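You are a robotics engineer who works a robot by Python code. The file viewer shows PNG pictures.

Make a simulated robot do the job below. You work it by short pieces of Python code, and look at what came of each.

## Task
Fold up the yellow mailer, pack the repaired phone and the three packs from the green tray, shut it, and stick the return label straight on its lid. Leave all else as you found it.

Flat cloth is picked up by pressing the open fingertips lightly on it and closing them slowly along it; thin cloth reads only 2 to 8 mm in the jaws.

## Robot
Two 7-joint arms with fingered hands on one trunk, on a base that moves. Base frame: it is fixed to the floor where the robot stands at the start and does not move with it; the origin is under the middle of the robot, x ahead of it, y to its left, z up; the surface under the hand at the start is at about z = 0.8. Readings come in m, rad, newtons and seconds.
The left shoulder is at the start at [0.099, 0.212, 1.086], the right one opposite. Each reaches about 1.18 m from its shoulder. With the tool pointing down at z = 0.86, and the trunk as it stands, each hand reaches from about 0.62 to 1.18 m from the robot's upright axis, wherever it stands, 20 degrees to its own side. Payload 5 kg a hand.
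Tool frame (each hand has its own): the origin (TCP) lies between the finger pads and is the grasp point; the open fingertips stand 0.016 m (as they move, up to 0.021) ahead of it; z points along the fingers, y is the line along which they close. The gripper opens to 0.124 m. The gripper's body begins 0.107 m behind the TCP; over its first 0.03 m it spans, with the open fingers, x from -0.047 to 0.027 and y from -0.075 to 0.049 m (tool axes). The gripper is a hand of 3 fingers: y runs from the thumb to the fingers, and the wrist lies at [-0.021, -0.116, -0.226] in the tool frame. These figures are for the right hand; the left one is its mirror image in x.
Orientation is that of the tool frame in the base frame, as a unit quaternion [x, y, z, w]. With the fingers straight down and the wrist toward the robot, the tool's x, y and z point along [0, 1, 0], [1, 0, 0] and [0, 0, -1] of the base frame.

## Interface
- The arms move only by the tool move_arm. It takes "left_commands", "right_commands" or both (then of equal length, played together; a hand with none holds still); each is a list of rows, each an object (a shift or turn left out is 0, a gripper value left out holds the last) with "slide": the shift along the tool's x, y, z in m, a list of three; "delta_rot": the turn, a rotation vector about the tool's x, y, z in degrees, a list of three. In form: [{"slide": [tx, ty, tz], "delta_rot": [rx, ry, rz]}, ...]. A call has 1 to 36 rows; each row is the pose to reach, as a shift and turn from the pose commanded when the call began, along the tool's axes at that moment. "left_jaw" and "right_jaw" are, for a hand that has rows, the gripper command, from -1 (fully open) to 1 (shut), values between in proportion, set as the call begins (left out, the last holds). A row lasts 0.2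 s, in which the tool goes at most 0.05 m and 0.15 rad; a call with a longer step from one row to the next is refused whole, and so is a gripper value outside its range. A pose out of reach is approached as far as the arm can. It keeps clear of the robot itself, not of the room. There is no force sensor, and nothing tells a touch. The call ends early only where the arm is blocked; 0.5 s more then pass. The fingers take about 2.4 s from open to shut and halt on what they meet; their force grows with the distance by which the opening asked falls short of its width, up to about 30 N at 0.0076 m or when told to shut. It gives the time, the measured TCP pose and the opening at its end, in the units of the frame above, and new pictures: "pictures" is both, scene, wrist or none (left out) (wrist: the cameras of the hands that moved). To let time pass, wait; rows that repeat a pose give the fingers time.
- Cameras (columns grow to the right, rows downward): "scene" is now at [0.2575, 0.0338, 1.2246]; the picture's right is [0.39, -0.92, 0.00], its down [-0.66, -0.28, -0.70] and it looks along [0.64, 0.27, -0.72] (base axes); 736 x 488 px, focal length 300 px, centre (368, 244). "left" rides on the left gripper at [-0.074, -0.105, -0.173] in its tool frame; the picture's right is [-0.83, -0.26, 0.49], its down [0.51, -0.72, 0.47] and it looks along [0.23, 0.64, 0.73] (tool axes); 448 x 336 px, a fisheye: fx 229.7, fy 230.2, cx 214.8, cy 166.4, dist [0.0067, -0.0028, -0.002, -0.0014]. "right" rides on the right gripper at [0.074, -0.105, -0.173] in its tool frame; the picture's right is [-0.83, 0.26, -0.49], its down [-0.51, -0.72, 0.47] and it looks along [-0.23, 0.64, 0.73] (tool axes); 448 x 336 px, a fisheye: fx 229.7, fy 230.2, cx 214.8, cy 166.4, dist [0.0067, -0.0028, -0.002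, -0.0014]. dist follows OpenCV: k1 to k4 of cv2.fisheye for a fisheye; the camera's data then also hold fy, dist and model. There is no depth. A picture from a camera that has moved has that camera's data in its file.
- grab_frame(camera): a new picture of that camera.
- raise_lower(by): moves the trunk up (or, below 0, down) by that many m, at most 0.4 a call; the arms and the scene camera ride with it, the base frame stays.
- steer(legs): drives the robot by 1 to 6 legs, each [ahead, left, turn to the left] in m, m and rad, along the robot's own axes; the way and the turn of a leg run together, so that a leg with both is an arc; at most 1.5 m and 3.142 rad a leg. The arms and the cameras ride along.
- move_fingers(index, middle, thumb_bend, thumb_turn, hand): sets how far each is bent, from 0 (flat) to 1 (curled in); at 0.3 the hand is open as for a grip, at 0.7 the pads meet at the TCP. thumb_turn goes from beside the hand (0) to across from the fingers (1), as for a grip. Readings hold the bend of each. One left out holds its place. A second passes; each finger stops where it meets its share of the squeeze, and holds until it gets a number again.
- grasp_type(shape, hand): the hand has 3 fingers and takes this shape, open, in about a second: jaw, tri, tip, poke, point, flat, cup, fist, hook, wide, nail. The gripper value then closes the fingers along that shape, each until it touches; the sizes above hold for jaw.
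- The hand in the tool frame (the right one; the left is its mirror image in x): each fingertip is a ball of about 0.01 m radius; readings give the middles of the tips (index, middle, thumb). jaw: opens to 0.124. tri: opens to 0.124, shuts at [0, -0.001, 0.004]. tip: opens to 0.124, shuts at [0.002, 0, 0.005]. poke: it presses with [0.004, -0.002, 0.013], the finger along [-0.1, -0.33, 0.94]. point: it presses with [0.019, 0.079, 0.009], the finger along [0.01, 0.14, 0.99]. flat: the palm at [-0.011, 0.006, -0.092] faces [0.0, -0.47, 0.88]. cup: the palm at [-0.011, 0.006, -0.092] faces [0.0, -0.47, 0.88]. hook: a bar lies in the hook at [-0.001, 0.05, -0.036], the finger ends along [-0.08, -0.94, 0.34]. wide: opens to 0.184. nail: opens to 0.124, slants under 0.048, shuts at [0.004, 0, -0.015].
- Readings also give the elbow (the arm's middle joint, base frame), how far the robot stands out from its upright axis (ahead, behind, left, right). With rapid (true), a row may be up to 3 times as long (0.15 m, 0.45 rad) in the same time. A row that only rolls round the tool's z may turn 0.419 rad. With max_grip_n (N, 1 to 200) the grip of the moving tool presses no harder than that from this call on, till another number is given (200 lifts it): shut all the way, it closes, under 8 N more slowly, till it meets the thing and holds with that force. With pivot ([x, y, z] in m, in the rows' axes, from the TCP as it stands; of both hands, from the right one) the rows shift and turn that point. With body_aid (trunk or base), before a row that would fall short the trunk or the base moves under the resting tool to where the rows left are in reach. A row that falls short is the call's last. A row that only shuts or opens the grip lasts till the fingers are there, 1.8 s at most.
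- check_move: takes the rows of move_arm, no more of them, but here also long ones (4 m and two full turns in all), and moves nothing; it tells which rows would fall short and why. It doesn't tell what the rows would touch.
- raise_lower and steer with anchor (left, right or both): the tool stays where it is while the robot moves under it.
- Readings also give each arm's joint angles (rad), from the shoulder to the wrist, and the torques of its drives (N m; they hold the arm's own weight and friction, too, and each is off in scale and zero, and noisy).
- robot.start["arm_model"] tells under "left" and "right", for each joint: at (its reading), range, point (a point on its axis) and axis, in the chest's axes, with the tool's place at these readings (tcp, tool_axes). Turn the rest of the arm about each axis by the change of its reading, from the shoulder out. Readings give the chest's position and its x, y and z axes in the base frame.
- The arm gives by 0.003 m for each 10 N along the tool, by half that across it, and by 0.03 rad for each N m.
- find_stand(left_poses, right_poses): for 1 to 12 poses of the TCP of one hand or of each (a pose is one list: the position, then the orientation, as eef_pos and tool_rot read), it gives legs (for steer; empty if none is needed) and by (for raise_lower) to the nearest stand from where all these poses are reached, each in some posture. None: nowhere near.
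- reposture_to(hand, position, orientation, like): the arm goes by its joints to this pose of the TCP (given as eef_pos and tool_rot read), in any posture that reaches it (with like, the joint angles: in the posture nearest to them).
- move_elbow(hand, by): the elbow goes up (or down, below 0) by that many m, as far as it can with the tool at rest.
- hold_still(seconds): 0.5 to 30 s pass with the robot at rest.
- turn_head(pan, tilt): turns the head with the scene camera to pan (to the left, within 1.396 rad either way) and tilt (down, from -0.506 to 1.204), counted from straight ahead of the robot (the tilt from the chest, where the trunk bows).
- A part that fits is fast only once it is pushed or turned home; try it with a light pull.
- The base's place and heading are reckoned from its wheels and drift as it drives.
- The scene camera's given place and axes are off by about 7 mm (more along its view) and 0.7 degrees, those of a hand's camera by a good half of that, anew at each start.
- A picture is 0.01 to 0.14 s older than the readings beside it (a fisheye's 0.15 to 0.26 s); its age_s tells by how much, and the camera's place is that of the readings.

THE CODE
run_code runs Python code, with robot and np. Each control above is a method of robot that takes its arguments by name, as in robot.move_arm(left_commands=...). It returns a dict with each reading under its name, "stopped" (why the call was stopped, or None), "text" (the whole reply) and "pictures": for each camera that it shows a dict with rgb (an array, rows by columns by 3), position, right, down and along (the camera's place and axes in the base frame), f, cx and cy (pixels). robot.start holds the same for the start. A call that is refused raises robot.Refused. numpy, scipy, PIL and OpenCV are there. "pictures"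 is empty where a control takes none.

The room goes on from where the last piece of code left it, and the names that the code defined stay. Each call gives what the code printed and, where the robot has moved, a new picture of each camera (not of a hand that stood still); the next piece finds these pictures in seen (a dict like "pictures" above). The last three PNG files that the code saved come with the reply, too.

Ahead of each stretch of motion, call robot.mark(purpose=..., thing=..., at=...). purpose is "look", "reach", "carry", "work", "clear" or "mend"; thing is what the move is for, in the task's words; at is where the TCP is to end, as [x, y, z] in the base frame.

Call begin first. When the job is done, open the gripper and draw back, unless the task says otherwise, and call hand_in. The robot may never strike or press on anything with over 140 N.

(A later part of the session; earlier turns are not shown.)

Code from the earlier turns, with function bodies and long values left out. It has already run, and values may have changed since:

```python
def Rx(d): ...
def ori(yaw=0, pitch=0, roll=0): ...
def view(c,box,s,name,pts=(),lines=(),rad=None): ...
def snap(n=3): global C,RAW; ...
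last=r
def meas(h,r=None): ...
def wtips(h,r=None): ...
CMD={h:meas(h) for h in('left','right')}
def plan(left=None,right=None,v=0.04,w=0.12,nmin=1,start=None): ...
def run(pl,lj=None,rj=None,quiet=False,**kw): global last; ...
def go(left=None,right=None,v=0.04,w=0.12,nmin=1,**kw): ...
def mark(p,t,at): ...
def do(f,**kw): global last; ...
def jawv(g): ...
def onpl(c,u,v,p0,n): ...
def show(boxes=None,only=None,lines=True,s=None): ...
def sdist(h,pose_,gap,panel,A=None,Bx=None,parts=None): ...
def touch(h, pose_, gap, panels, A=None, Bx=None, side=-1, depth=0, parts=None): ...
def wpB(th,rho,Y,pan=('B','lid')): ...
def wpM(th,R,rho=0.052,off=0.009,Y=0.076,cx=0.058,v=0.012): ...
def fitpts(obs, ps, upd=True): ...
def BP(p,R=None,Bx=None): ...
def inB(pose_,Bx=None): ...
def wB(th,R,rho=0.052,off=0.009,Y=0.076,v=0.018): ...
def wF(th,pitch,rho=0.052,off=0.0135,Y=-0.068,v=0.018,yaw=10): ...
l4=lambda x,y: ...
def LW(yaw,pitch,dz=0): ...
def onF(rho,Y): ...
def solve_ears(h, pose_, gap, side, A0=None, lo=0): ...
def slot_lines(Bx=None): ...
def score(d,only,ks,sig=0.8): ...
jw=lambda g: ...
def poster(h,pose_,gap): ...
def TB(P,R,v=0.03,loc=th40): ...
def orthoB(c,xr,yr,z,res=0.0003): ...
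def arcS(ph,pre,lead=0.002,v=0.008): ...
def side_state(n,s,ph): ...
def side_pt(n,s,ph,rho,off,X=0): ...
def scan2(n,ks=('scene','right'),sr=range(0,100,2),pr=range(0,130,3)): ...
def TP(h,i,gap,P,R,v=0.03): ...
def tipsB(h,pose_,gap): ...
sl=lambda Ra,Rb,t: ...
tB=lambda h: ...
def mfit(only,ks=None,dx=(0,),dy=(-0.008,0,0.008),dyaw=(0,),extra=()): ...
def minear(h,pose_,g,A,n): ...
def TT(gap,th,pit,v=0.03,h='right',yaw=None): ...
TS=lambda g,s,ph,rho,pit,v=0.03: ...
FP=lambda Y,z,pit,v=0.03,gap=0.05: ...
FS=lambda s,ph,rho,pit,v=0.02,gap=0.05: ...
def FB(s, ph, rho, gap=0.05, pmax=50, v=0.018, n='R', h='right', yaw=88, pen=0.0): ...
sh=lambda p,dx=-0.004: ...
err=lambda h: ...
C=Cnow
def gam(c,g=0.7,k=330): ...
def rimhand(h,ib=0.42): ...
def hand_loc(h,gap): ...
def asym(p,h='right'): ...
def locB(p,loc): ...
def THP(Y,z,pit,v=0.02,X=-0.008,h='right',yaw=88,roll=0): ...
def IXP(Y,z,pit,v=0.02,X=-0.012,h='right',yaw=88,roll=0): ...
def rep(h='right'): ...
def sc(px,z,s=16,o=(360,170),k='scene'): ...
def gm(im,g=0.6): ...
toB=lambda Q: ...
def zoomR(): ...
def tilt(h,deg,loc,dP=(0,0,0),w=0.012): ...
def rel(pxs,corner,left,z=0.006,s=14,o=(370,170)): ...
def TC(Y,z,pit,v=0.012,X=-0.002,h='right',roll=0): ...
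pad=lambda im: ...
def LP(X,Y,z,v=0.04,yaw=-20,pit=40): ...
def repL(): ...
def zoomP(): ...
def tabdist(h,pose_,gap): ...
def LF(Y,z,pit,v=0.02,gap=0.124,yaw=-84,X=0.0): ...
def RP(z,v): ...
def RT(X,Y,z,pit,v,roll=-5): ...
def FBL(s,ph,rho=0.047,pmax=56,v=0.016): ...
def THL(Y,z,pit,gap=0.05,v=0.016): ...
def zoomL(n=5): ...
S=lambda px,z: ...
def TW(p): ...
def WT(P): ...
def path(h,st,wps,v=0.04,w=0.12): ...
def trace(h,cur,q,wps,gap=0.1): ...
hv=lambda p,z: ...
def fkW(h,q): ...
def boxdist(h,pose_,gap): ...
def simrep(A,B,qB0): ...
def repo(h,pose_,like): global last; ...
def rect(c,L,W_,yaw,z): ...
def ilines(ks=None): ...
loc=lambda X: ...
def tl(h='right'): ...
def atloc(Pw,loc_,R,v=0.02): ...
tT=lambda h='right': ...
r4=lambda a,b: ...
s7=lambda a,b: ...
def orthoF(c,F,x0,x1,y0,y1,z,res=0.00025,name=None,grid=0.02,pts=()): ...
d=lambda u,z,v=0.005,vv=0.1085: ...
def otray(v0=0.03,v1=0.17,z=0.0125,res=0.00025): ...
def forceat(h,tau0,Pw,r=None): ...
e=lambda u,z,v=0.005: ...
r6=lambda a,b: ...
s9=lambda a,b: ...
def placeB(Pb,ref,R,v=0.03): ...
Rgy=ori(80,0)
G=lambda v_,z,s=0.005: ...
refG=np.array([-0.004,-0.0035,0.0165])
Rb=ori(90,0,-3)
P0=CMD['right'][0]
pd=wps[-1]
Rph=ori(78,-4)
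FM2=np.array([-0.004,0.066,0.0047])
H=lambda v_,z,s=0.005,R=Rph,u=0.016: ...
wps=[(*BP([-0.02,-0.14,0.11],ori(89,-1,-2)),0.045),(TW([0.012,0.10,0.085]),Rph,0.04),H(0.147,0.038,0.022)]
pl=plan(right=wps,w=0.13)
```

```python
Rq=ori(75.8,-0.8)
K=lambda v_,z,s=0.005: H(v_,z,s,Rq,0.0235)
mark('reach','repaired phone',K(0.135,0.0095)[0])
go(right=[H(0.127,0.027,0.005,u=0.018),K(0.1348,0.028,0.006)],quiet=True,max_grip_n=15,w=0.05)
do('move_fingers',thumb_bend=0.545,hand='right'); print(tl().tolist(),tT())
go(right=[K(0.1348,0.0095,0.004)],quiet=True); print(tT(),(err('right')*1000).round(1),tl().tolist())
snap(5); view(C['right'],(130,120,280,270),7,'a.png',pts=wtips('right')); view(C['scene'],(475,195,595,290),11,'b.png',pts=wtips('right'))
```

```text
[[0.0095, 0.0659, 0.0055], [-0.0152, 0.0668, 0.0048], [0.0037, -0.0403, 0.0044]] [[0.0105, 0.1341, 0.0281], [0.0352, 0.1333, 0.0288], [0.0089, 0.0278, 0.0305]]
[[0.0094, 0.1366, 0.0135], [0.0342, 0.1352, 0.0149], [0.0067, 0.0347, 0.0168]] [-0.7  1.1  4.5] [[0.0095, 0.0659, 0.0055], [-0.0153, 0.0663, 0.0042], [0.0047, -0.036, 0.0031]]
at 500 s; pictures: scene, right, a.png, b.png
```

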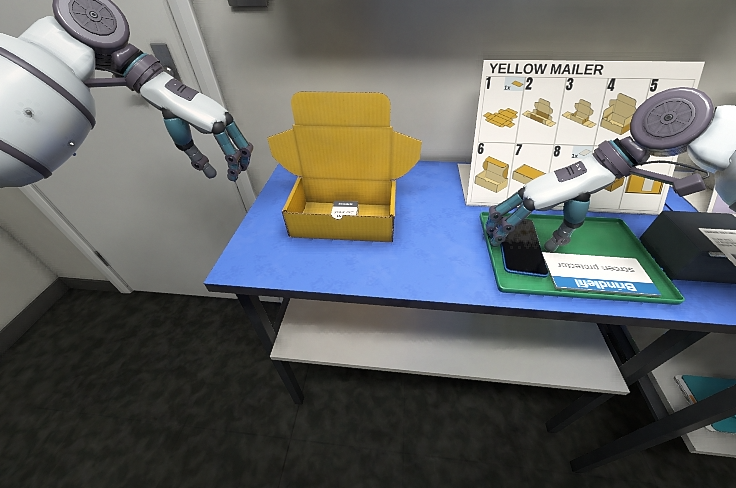

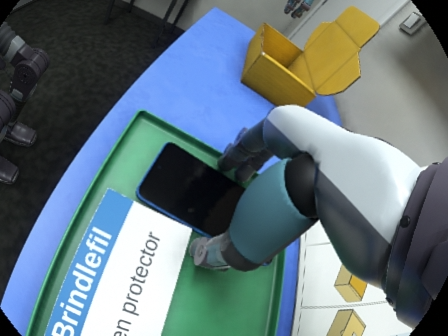

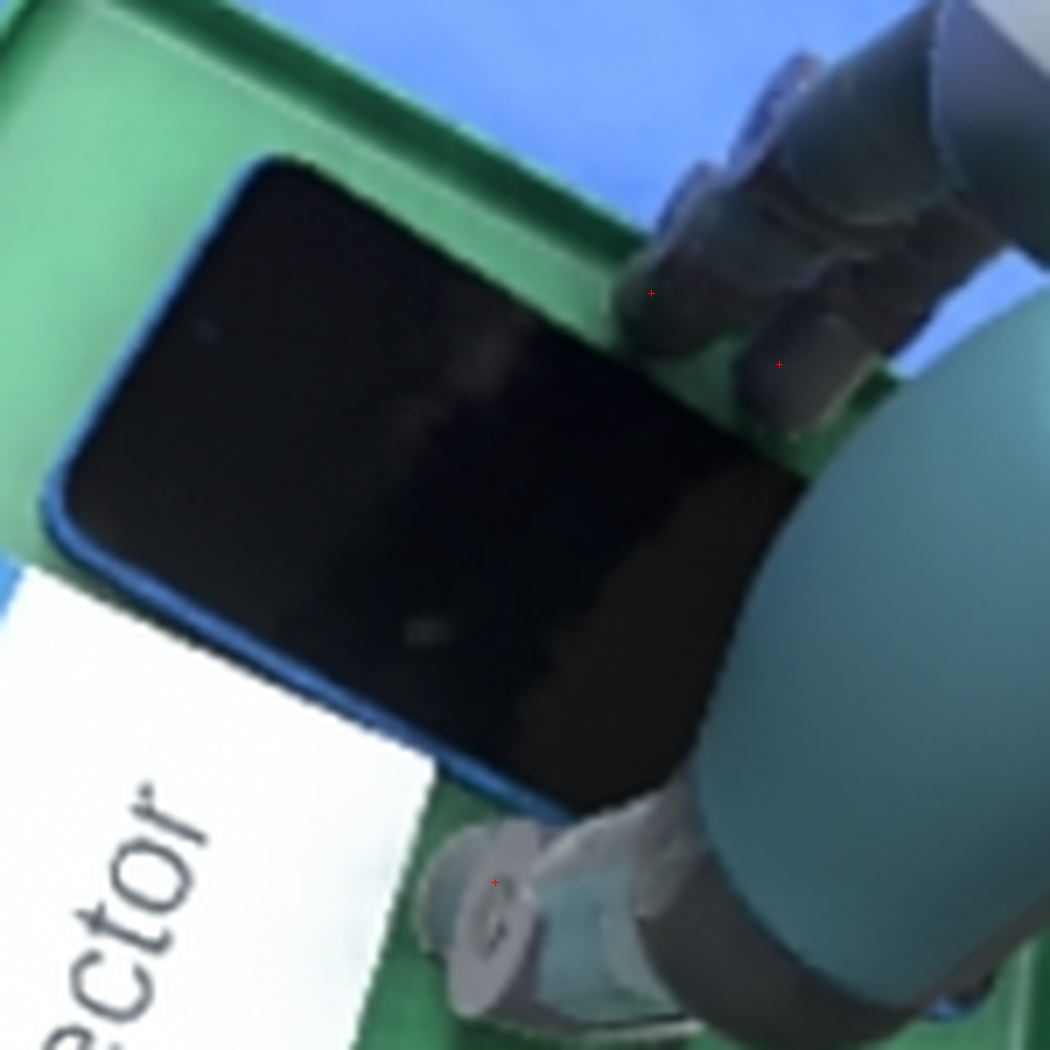

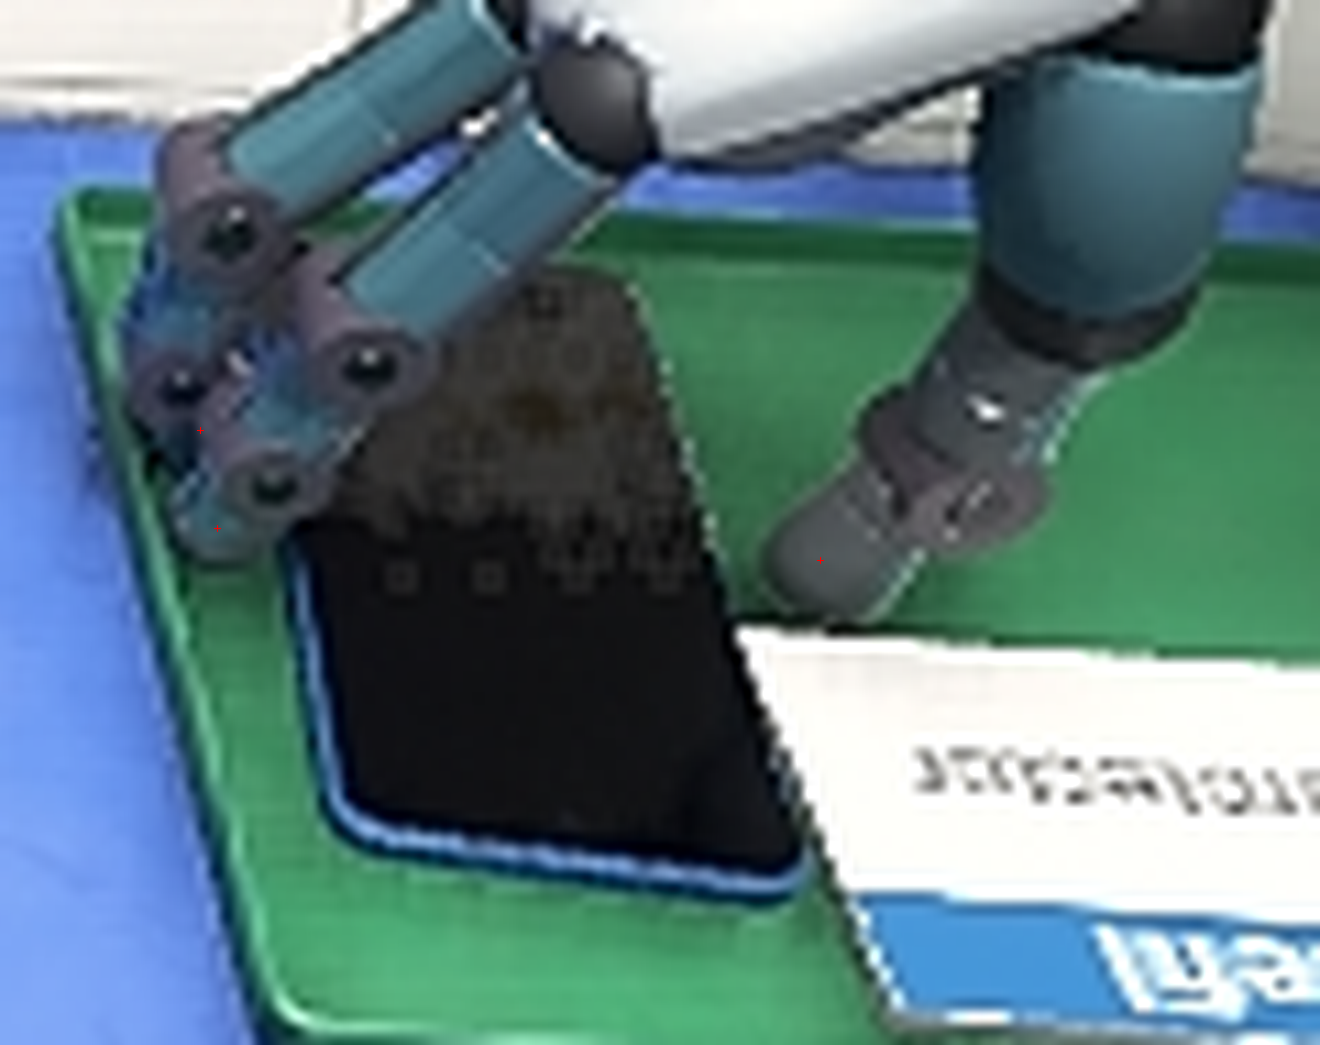

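```python
Rq=ori(75.8,-4.2)
K=lambda v_,z,s=0.005: H(v_,z,s,Rq,0.0245)
mark('work','repaired phone (grip)',K(0.134,0.0095)[0])
go(right=[K(0.1335,0.0088,0.003)],quiet=True,w=0.03); print(tT(),(err('right')*1000).round(1))
do('move_fingers',thumb_bend=0.82,index=0.40,middle=0.40,hand='right'); print(tT(),last['right_bend'])
do('hold_still',seconds=1.0); print(tT(),(err('right')*1000).round(1),last['right_bend'],tl().tolist())
snap(5); view(C['right'],(130,120,280,270),7,'a.png',pts=wtips('right')); view(C['scene'],(475,195,595,290),11,'b.png',pts=wtips('right'))
```

```text
[[0.0103, 0.1346, 0.0133], [0.0353, 0.1347, 0.0146], [0.0078, 0.0329, 0.0215]] [-0.9  0.3  4.3]
[[0.0102, 0.1343, 0.0157], [0.0346, 0.1339, 0.0151], [0.0097, 0.0543, 0.0233]] [0.34, 0.32, 0.67, 1.0]
[[0.0106, 0.1347, 0.0158], [0.0356, 0.1352, 0.0153], [0.0101, 0.0554, 0.0234]] [-1.  -0.2  6.2] [0.34, 0.32, 0.67, 1.0] [[0.0094, 0.0665, 0.0046], [-0.0155, 0.0689, 0.0051], [0.004, -0.0129, 0.0019]]
at 503 s; pictures: scene, right, a.png, b.png
```

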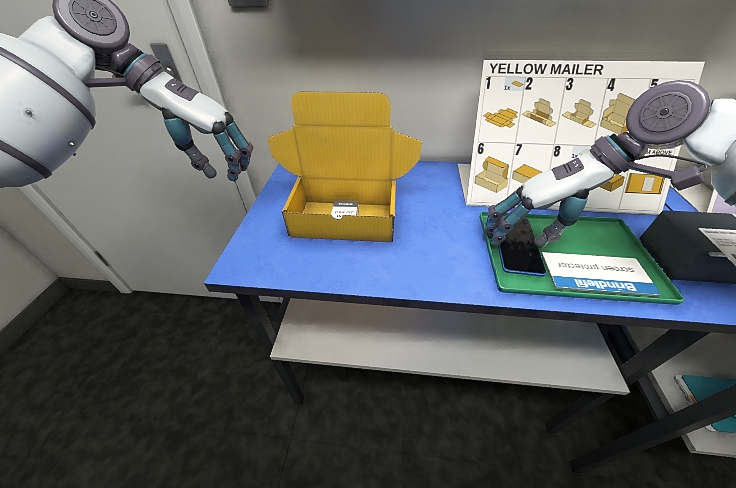

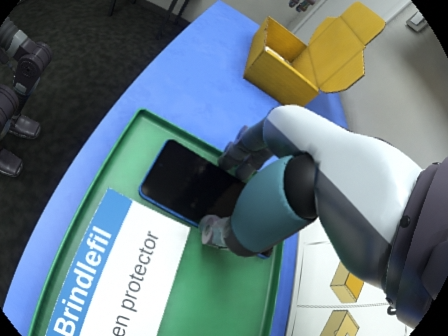

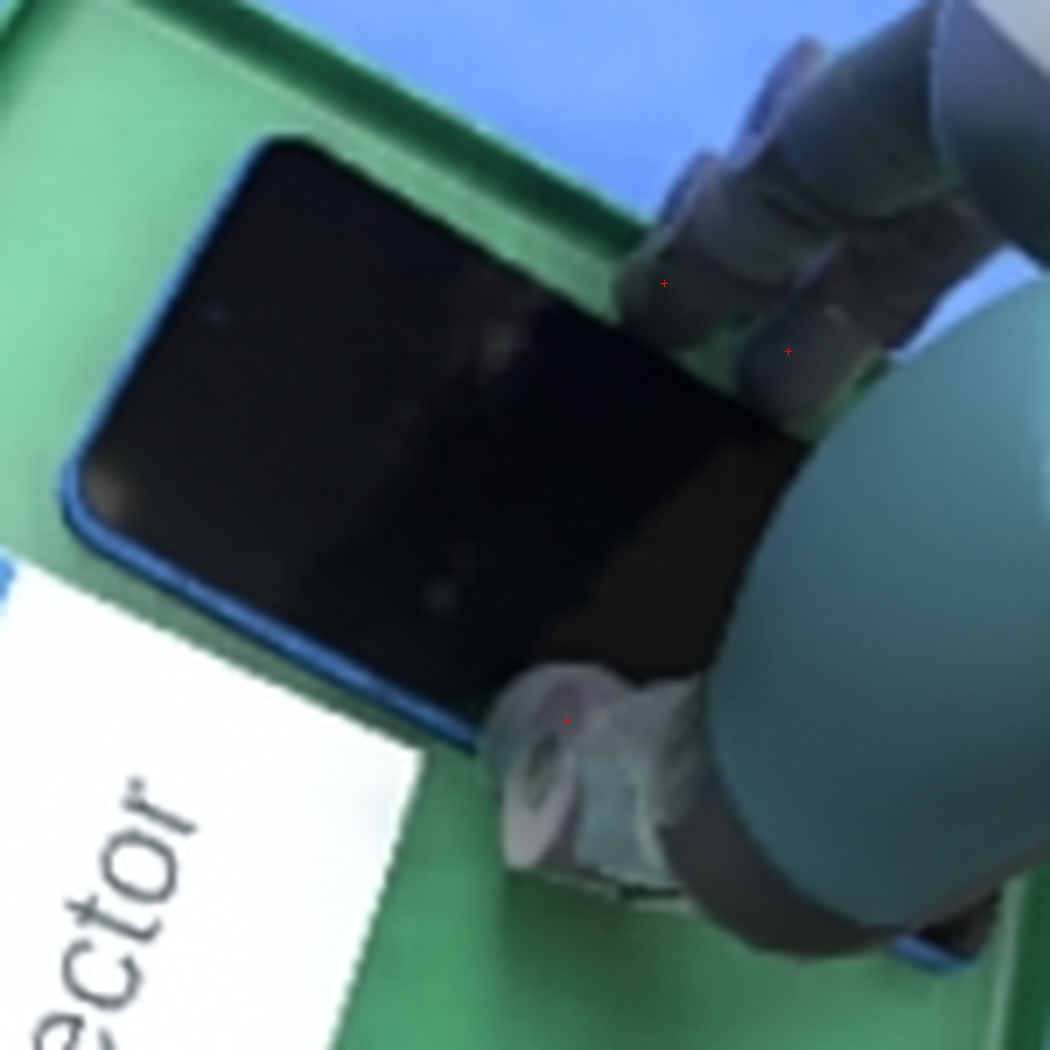

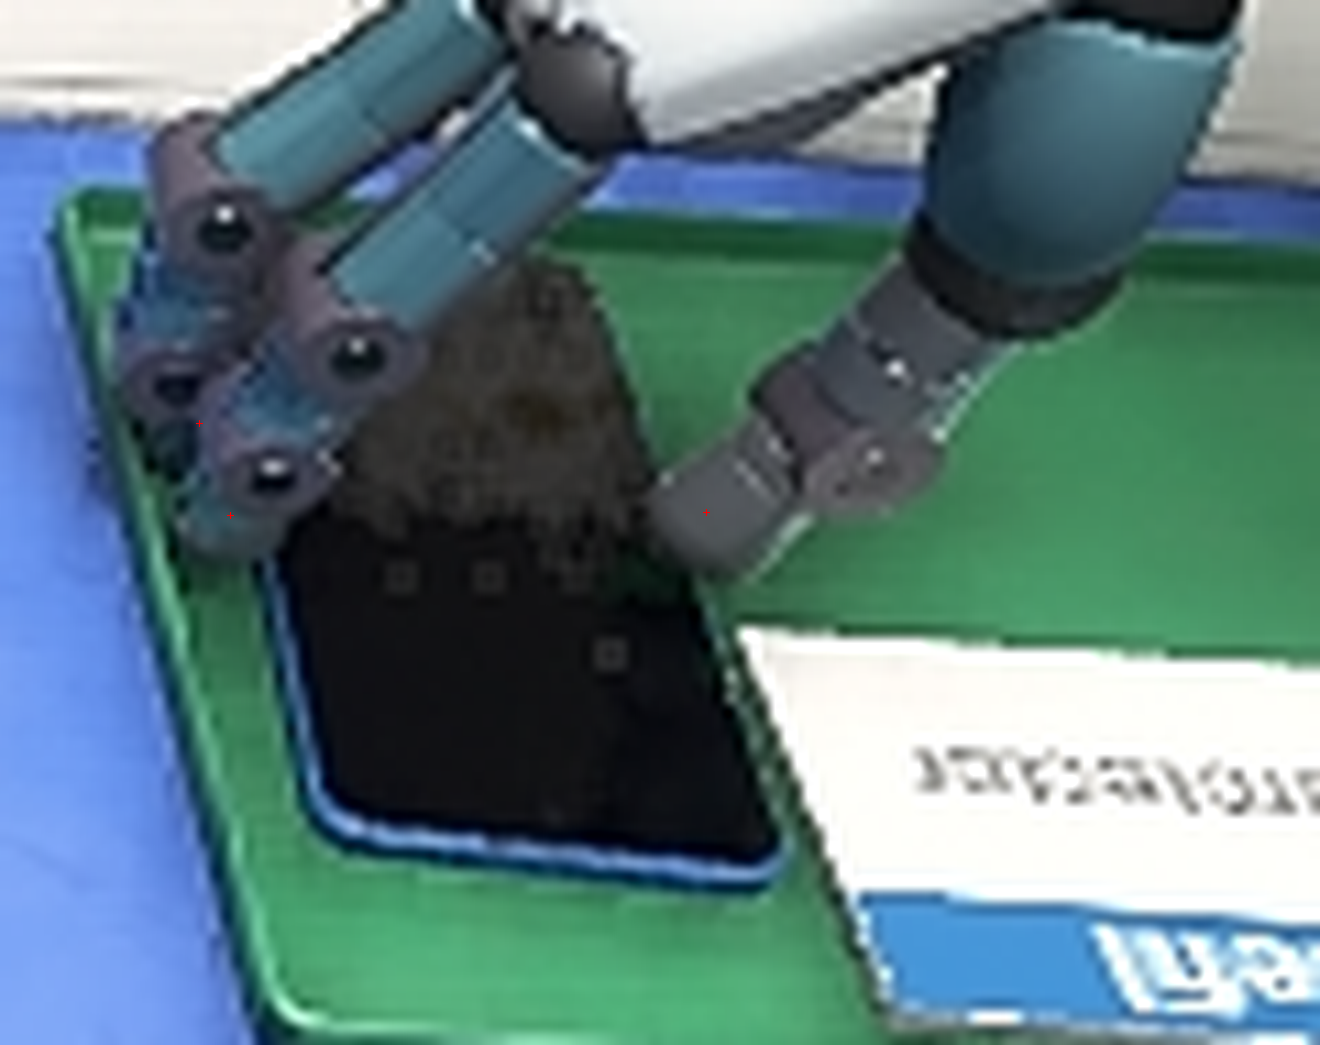

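```python
def tiltloc(h,deg,loc_,dP=(0,0,0),v=0.003):
    Pc,Rc=CMD[h]; Rn=Rc@Rx(deg)
    return (Pc+Rc@loc_+dP-Rn@loc_,Rn,v)
TN=np.array([0.004,-0.015,0.013])
a=tiltloc('right',-2.8,TN,(0,0,-0.001)); 
if (a[0]+a[1]@FM2)[2]>(CMD['right'][0]+CMD['right'][1]@FM2)[2]: a=tiltloc('right',2.8,TN,(0,0,-0.001))
go(right=[a],w=0.02,quiet=True); print(tT(),(err('right')*1000).round(1),tl().tolist())
Pc,Rc=CMD['right']
mark('carry','repaired phone',BP([0,0,0.05])[0])
go(right=[(Pc+[0,0,0.012],Rc,0.003),(Pc+[0,0,0.022],Rc,0.004)],quiet=True); print(tT(),tl().tolist())
do('hold_still',seconds=1.5); print(tT(),(err('right')*1000).round(1),last['right_bend'],tl().tolist())
snap(5); view(C['right'],(130,120,280,270),7,'a.png',pts=wtips('right')); view(C['scene'],(475,195,595,290),11,'b.png',pts=wtips('right'))
```

```text
[[0.0115, 0.136, 0.0169], [0.0359, 0.1369, 0.0167], [0.0124, 0.0563, 0.0238]] [0.4 1.2 9.5] [[0.0097, 0.0657, 0.0035], [-0.0146, 0.0685, 0.0038], [0.0027, -0.014, 0.0033]]
[[0.0103, 0.1258, 0.0241], [0.038, 0.1355, 0.0238], [0.0164, 0.0723, 0.0383]] [[0.0093, 0.0584, 0.0063], [-0.0176, 0.0701, 0.0053], [-0.0008, 0.0042, -0.0015]]
[[0.0103, 0.1258, 0.0241], [0.0379, 0.1355, 0.0237], [0.0164, 0.0723, 0.0384]] [-0.8 -0.9 -1.1] [0.38, 0.31, 0.78, 1.0] [[0.0093, 0.0584, 0.0063], [-0.0176, 0.0701, 0.0053], [-0.0008, 0.0042, -0.0015]]
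at 508 s; pictures: scene, right, a.png, b.png
```

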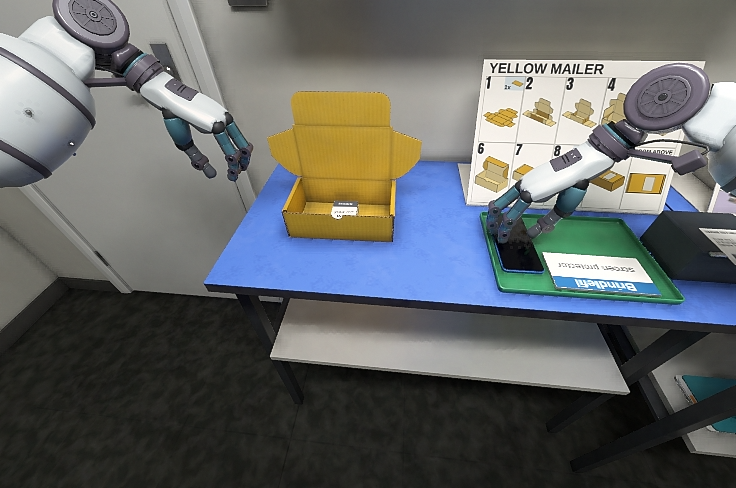

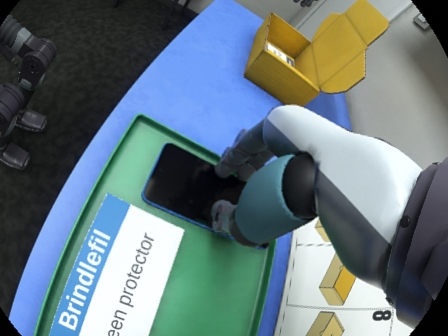

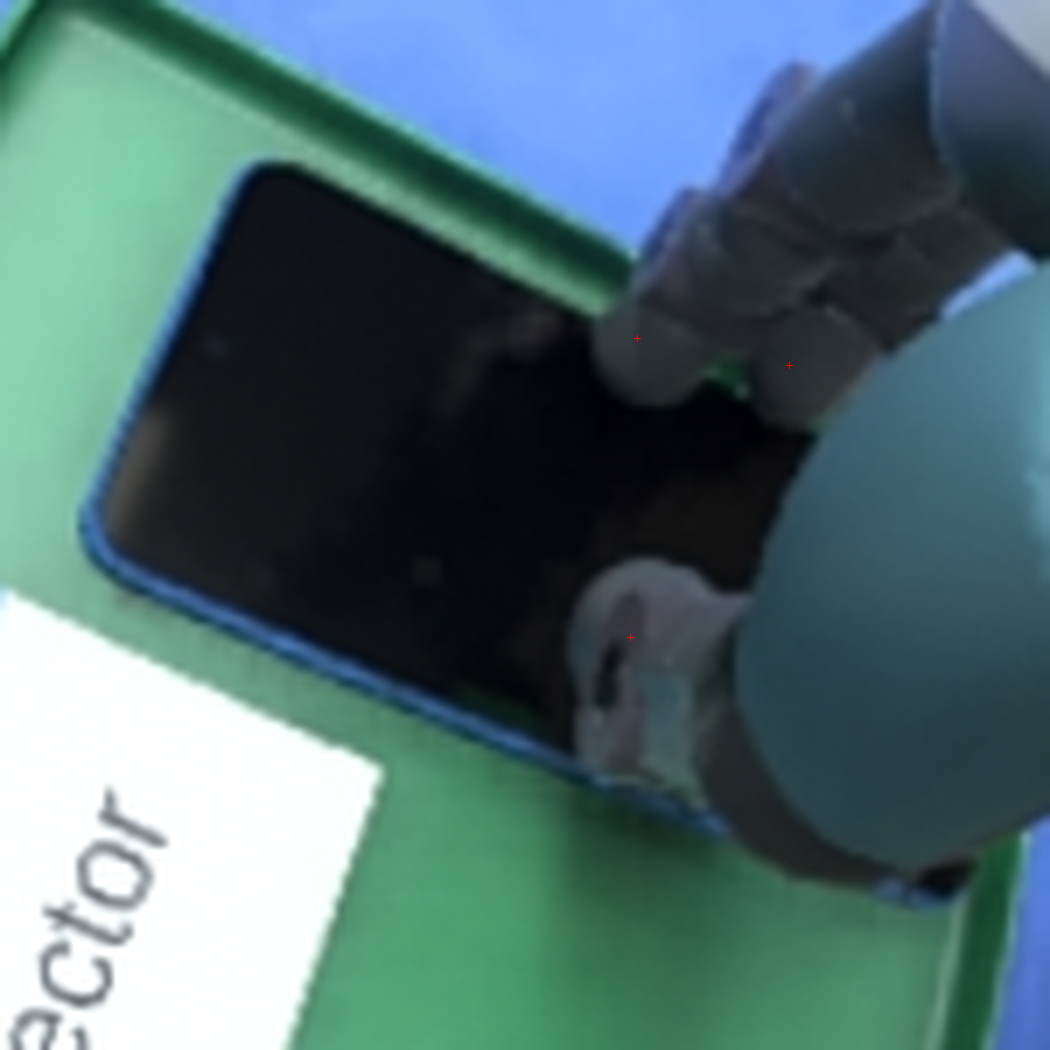

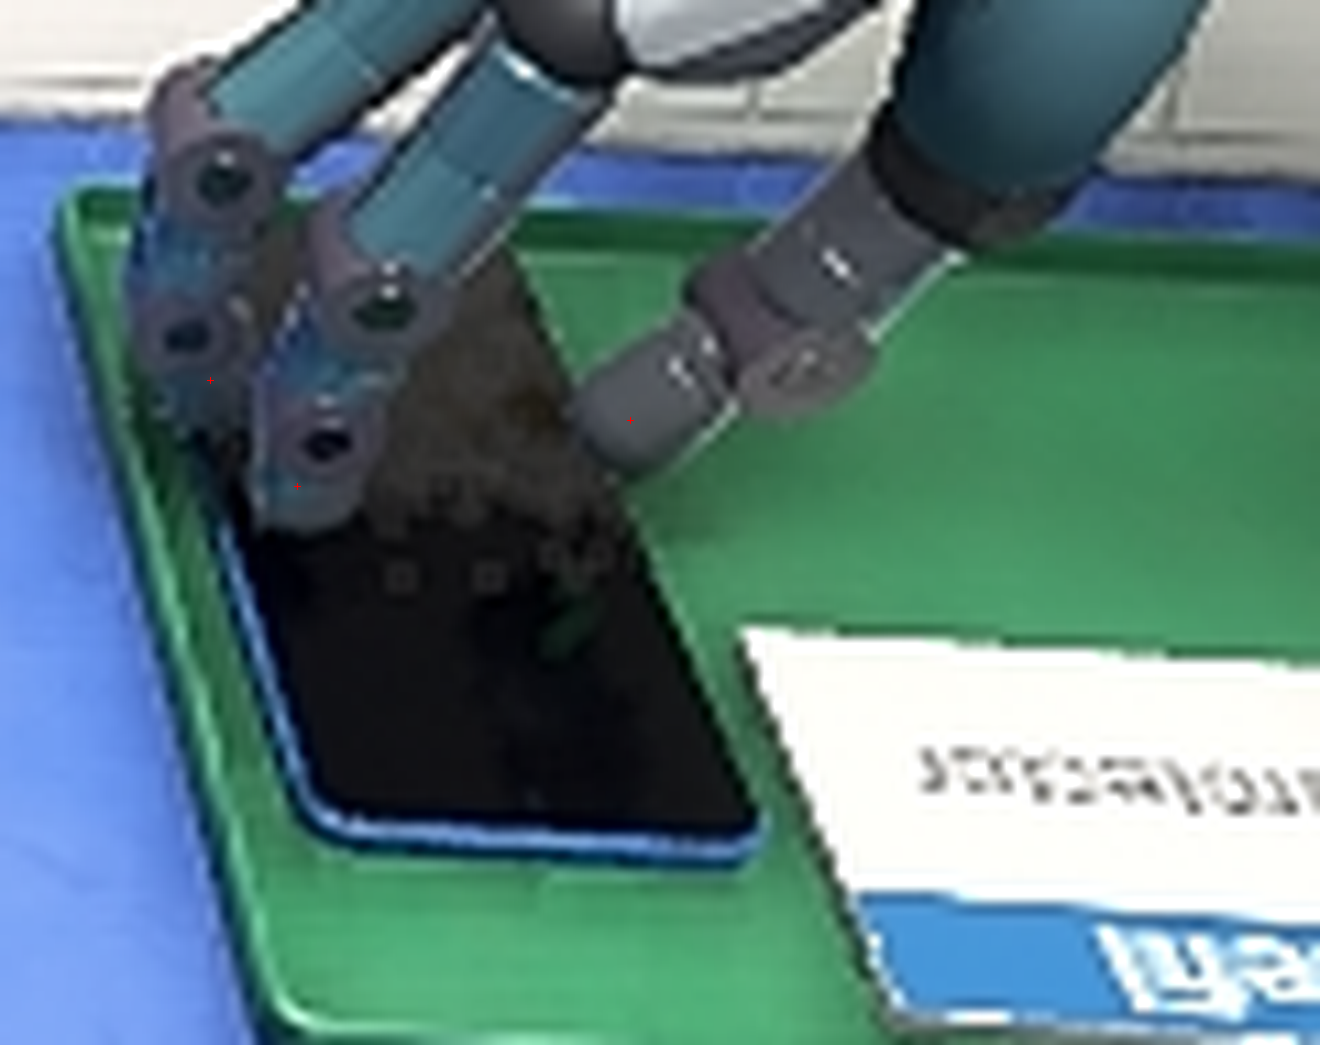

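```python
cR_,cS=C['right'],C['scene']; P,R=meas('right'); T=tl()
s11=lambda a,b:(475+a/11,195+b/11)
for nm,uv,x in (('ix DIP',(328,440),0.0093+0.011),('ix PIP',(385,305),0.0093+0.012),('md DIP',(187,337),-0.0176+0.011),('md PIP',(218,180),-0.0176+0.012),('th IP',(800,375),0.012),('ix end',(310,532),0.0093),('ix nail',(258,525),0.0093),('th end',(640,478),0.0),('th pad',(570,410),0.0)):
    X=onpl(cS,*s11(*uv),P+R@[x,0,0],R[:,0]); print(nm,loc(X))
print(T)
otray(-0.13,0.17,0.0125,0.00035)
view(C['scene'],(195,135,262,190),18,'b.png',pts=wtips('left'),rad=0.0103)
view(C['left'],(185,160,240,215),18,'c.png',pts=wtips('left'),rad=0.0103)
```

```text
ix DIP [ 0.0203  0.0584 -0.0148]
ix PIP [ 0.0213  0.0549 -0.0458]
md DIP [-0.0066  0.078  -0.0145]
md PIP [-0.0056  0.0782 -0.0506]
th IP [ 0.012  -0.0142 -0.0236]
ix end [0.0093 0.0545 0.0176]
ix nail [0.0093 0.0634 0.0161]
th end [ 0.     -0.0001  0.0115]
th pad [ 0.      0.0146 -0.0044]
[[ 0.0093  0.0584  0.0063]
 [-0.0176  0.0701  0.0053]
 [-0.0008  0.0042 -0.0015]]
at 508 s; pictures: a.png, b.png, c.png
```

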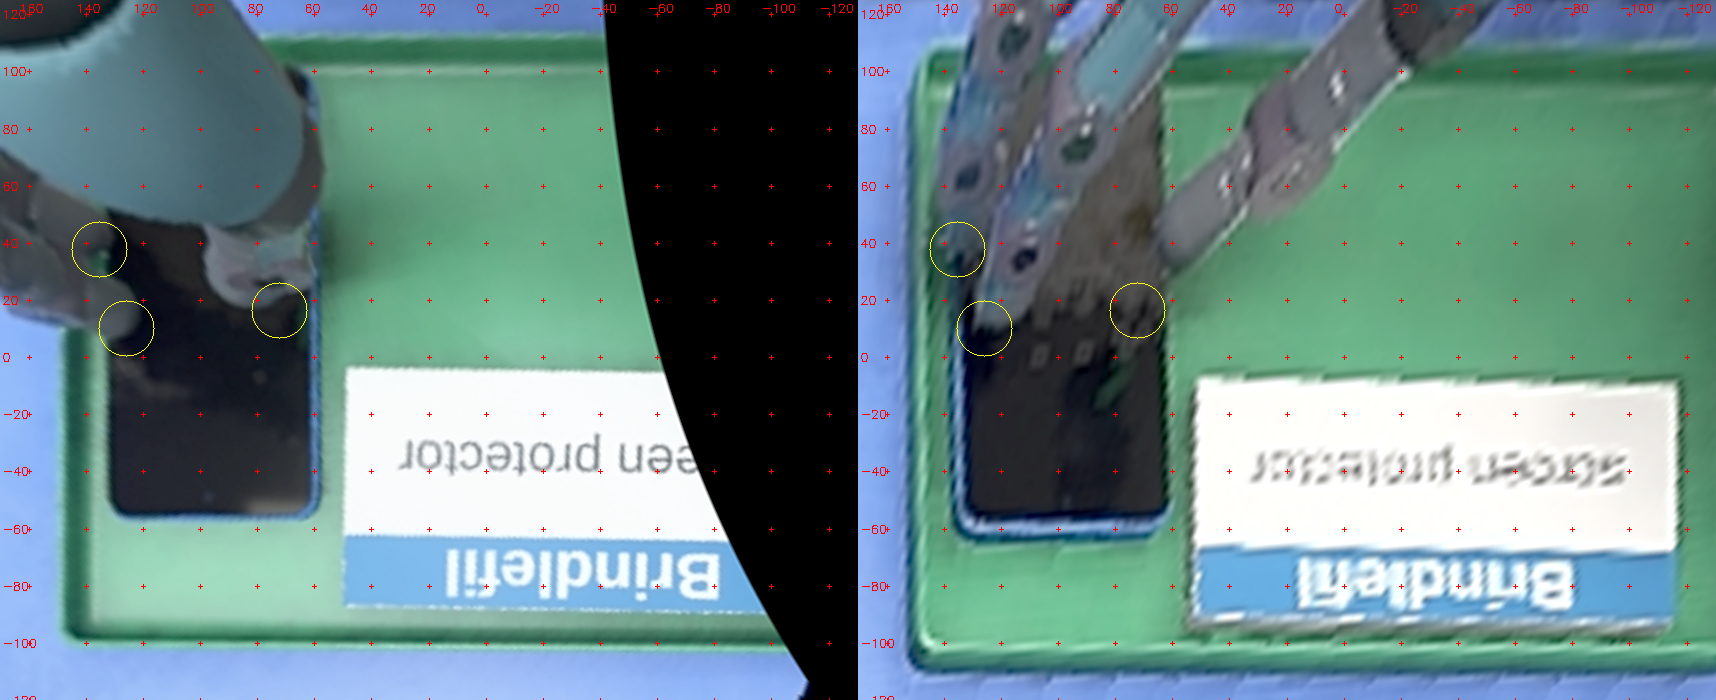

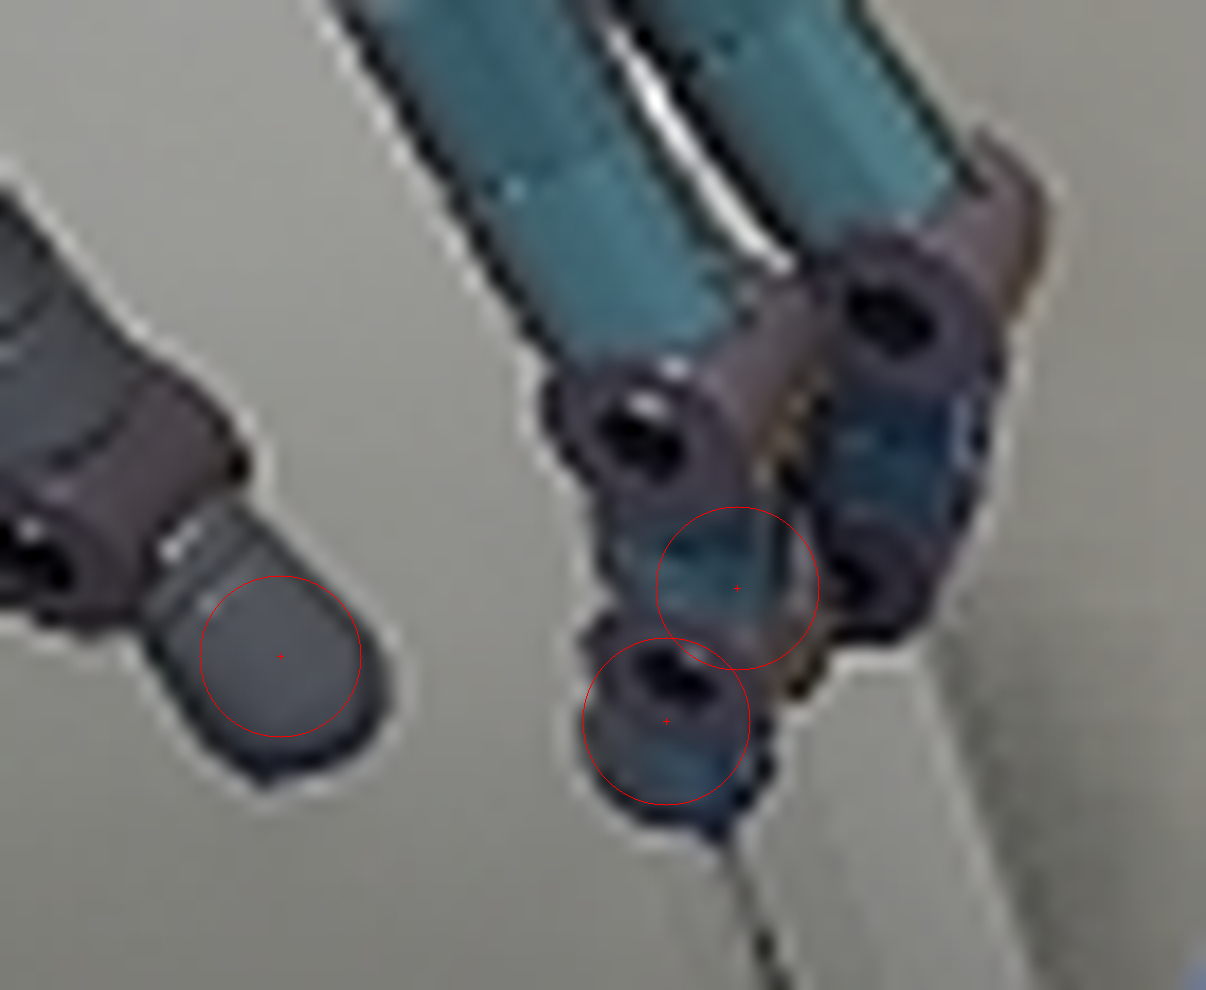

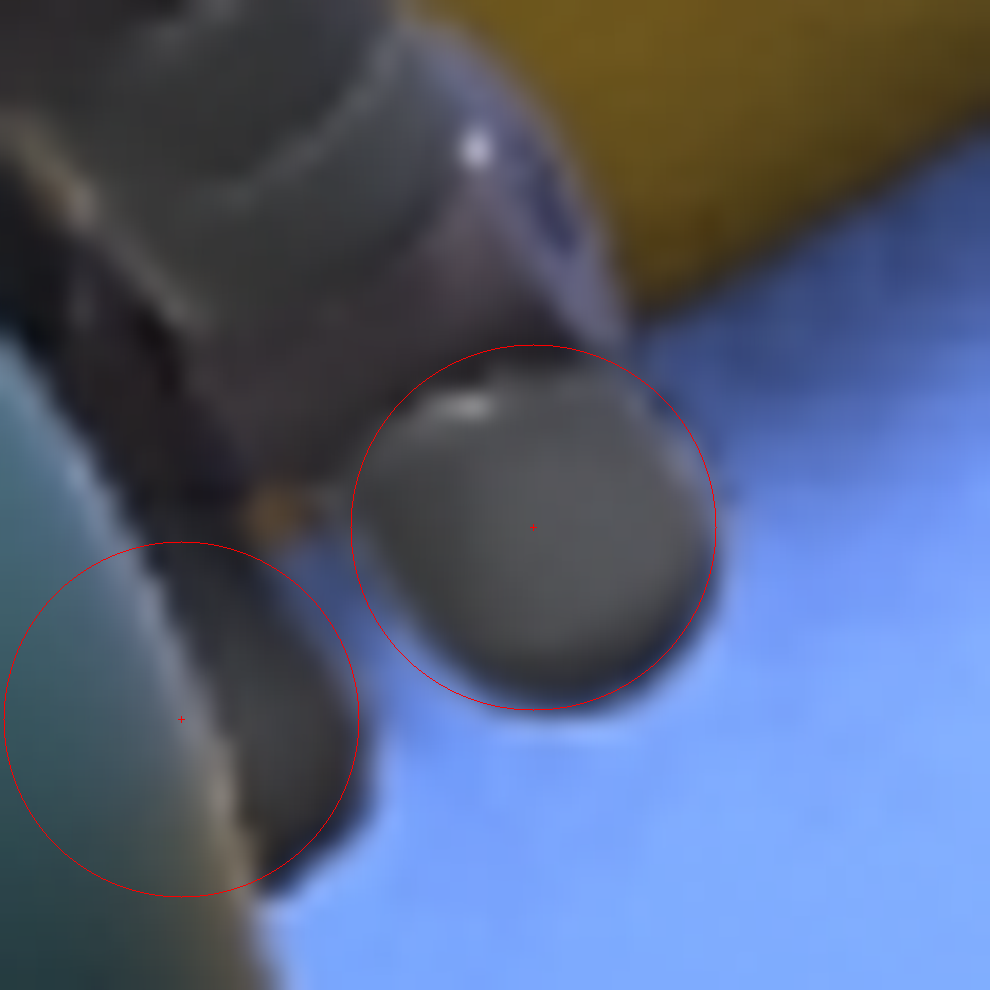

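```python
Rn_=ori(80,-1)
N_=lambda z,s=0.005,v_=0.0975,u=0.0262:(TW([u,v_,z]),Rn_,s)
mark('mend','repaired phone (grip again with the nails)',N_(0.024)[0])
go(right=[(CMD['right'][0]+[0,0,0.008],CMD['right'][1],0.008),N_(0.043,0.010)],quiet=True,w=0.05)
do('grasp_type',shape='nail',hand='right'); print(tl().tolist())
go(right=[N_(0.036,0.0012)],rj=jawv(0.063),quiet=True,max_grip_n=200); do('hold_still',seconds=0.5); print(tl().tolist(),tT(),last['right_finger_gap'],last['right_bend'])
otray(-0.02,0.17,0.0125,0.0003)
view(C['scene'],(475,185,595,280),11,'b.png',pts=wtips('right'))
view(C['right'],(130,120,280,270),7,'c.png',pts=wtips('right'))
```

```text
[[-0.0006, 0.0709, 0.0022], [-0.0126, -0.0044, -0.0517], [0.0003, -0.0704, 0.003]]
[[-0.0004, 0.0416, -0.0032], [-0.0133, -0.0033, -0.0574], [0.0013, -0.0422, -0.0039]] [[0.0263, 0.1392, 0.039], [0.0394, 0.0953, 0.0939], [0.0248, 0.0554, 0.0412]] 0.0628 [0.52, 0.93, 0.46, 1.0]
at 513 s; pictures: scene, right, a.png, b.png, c.png
```

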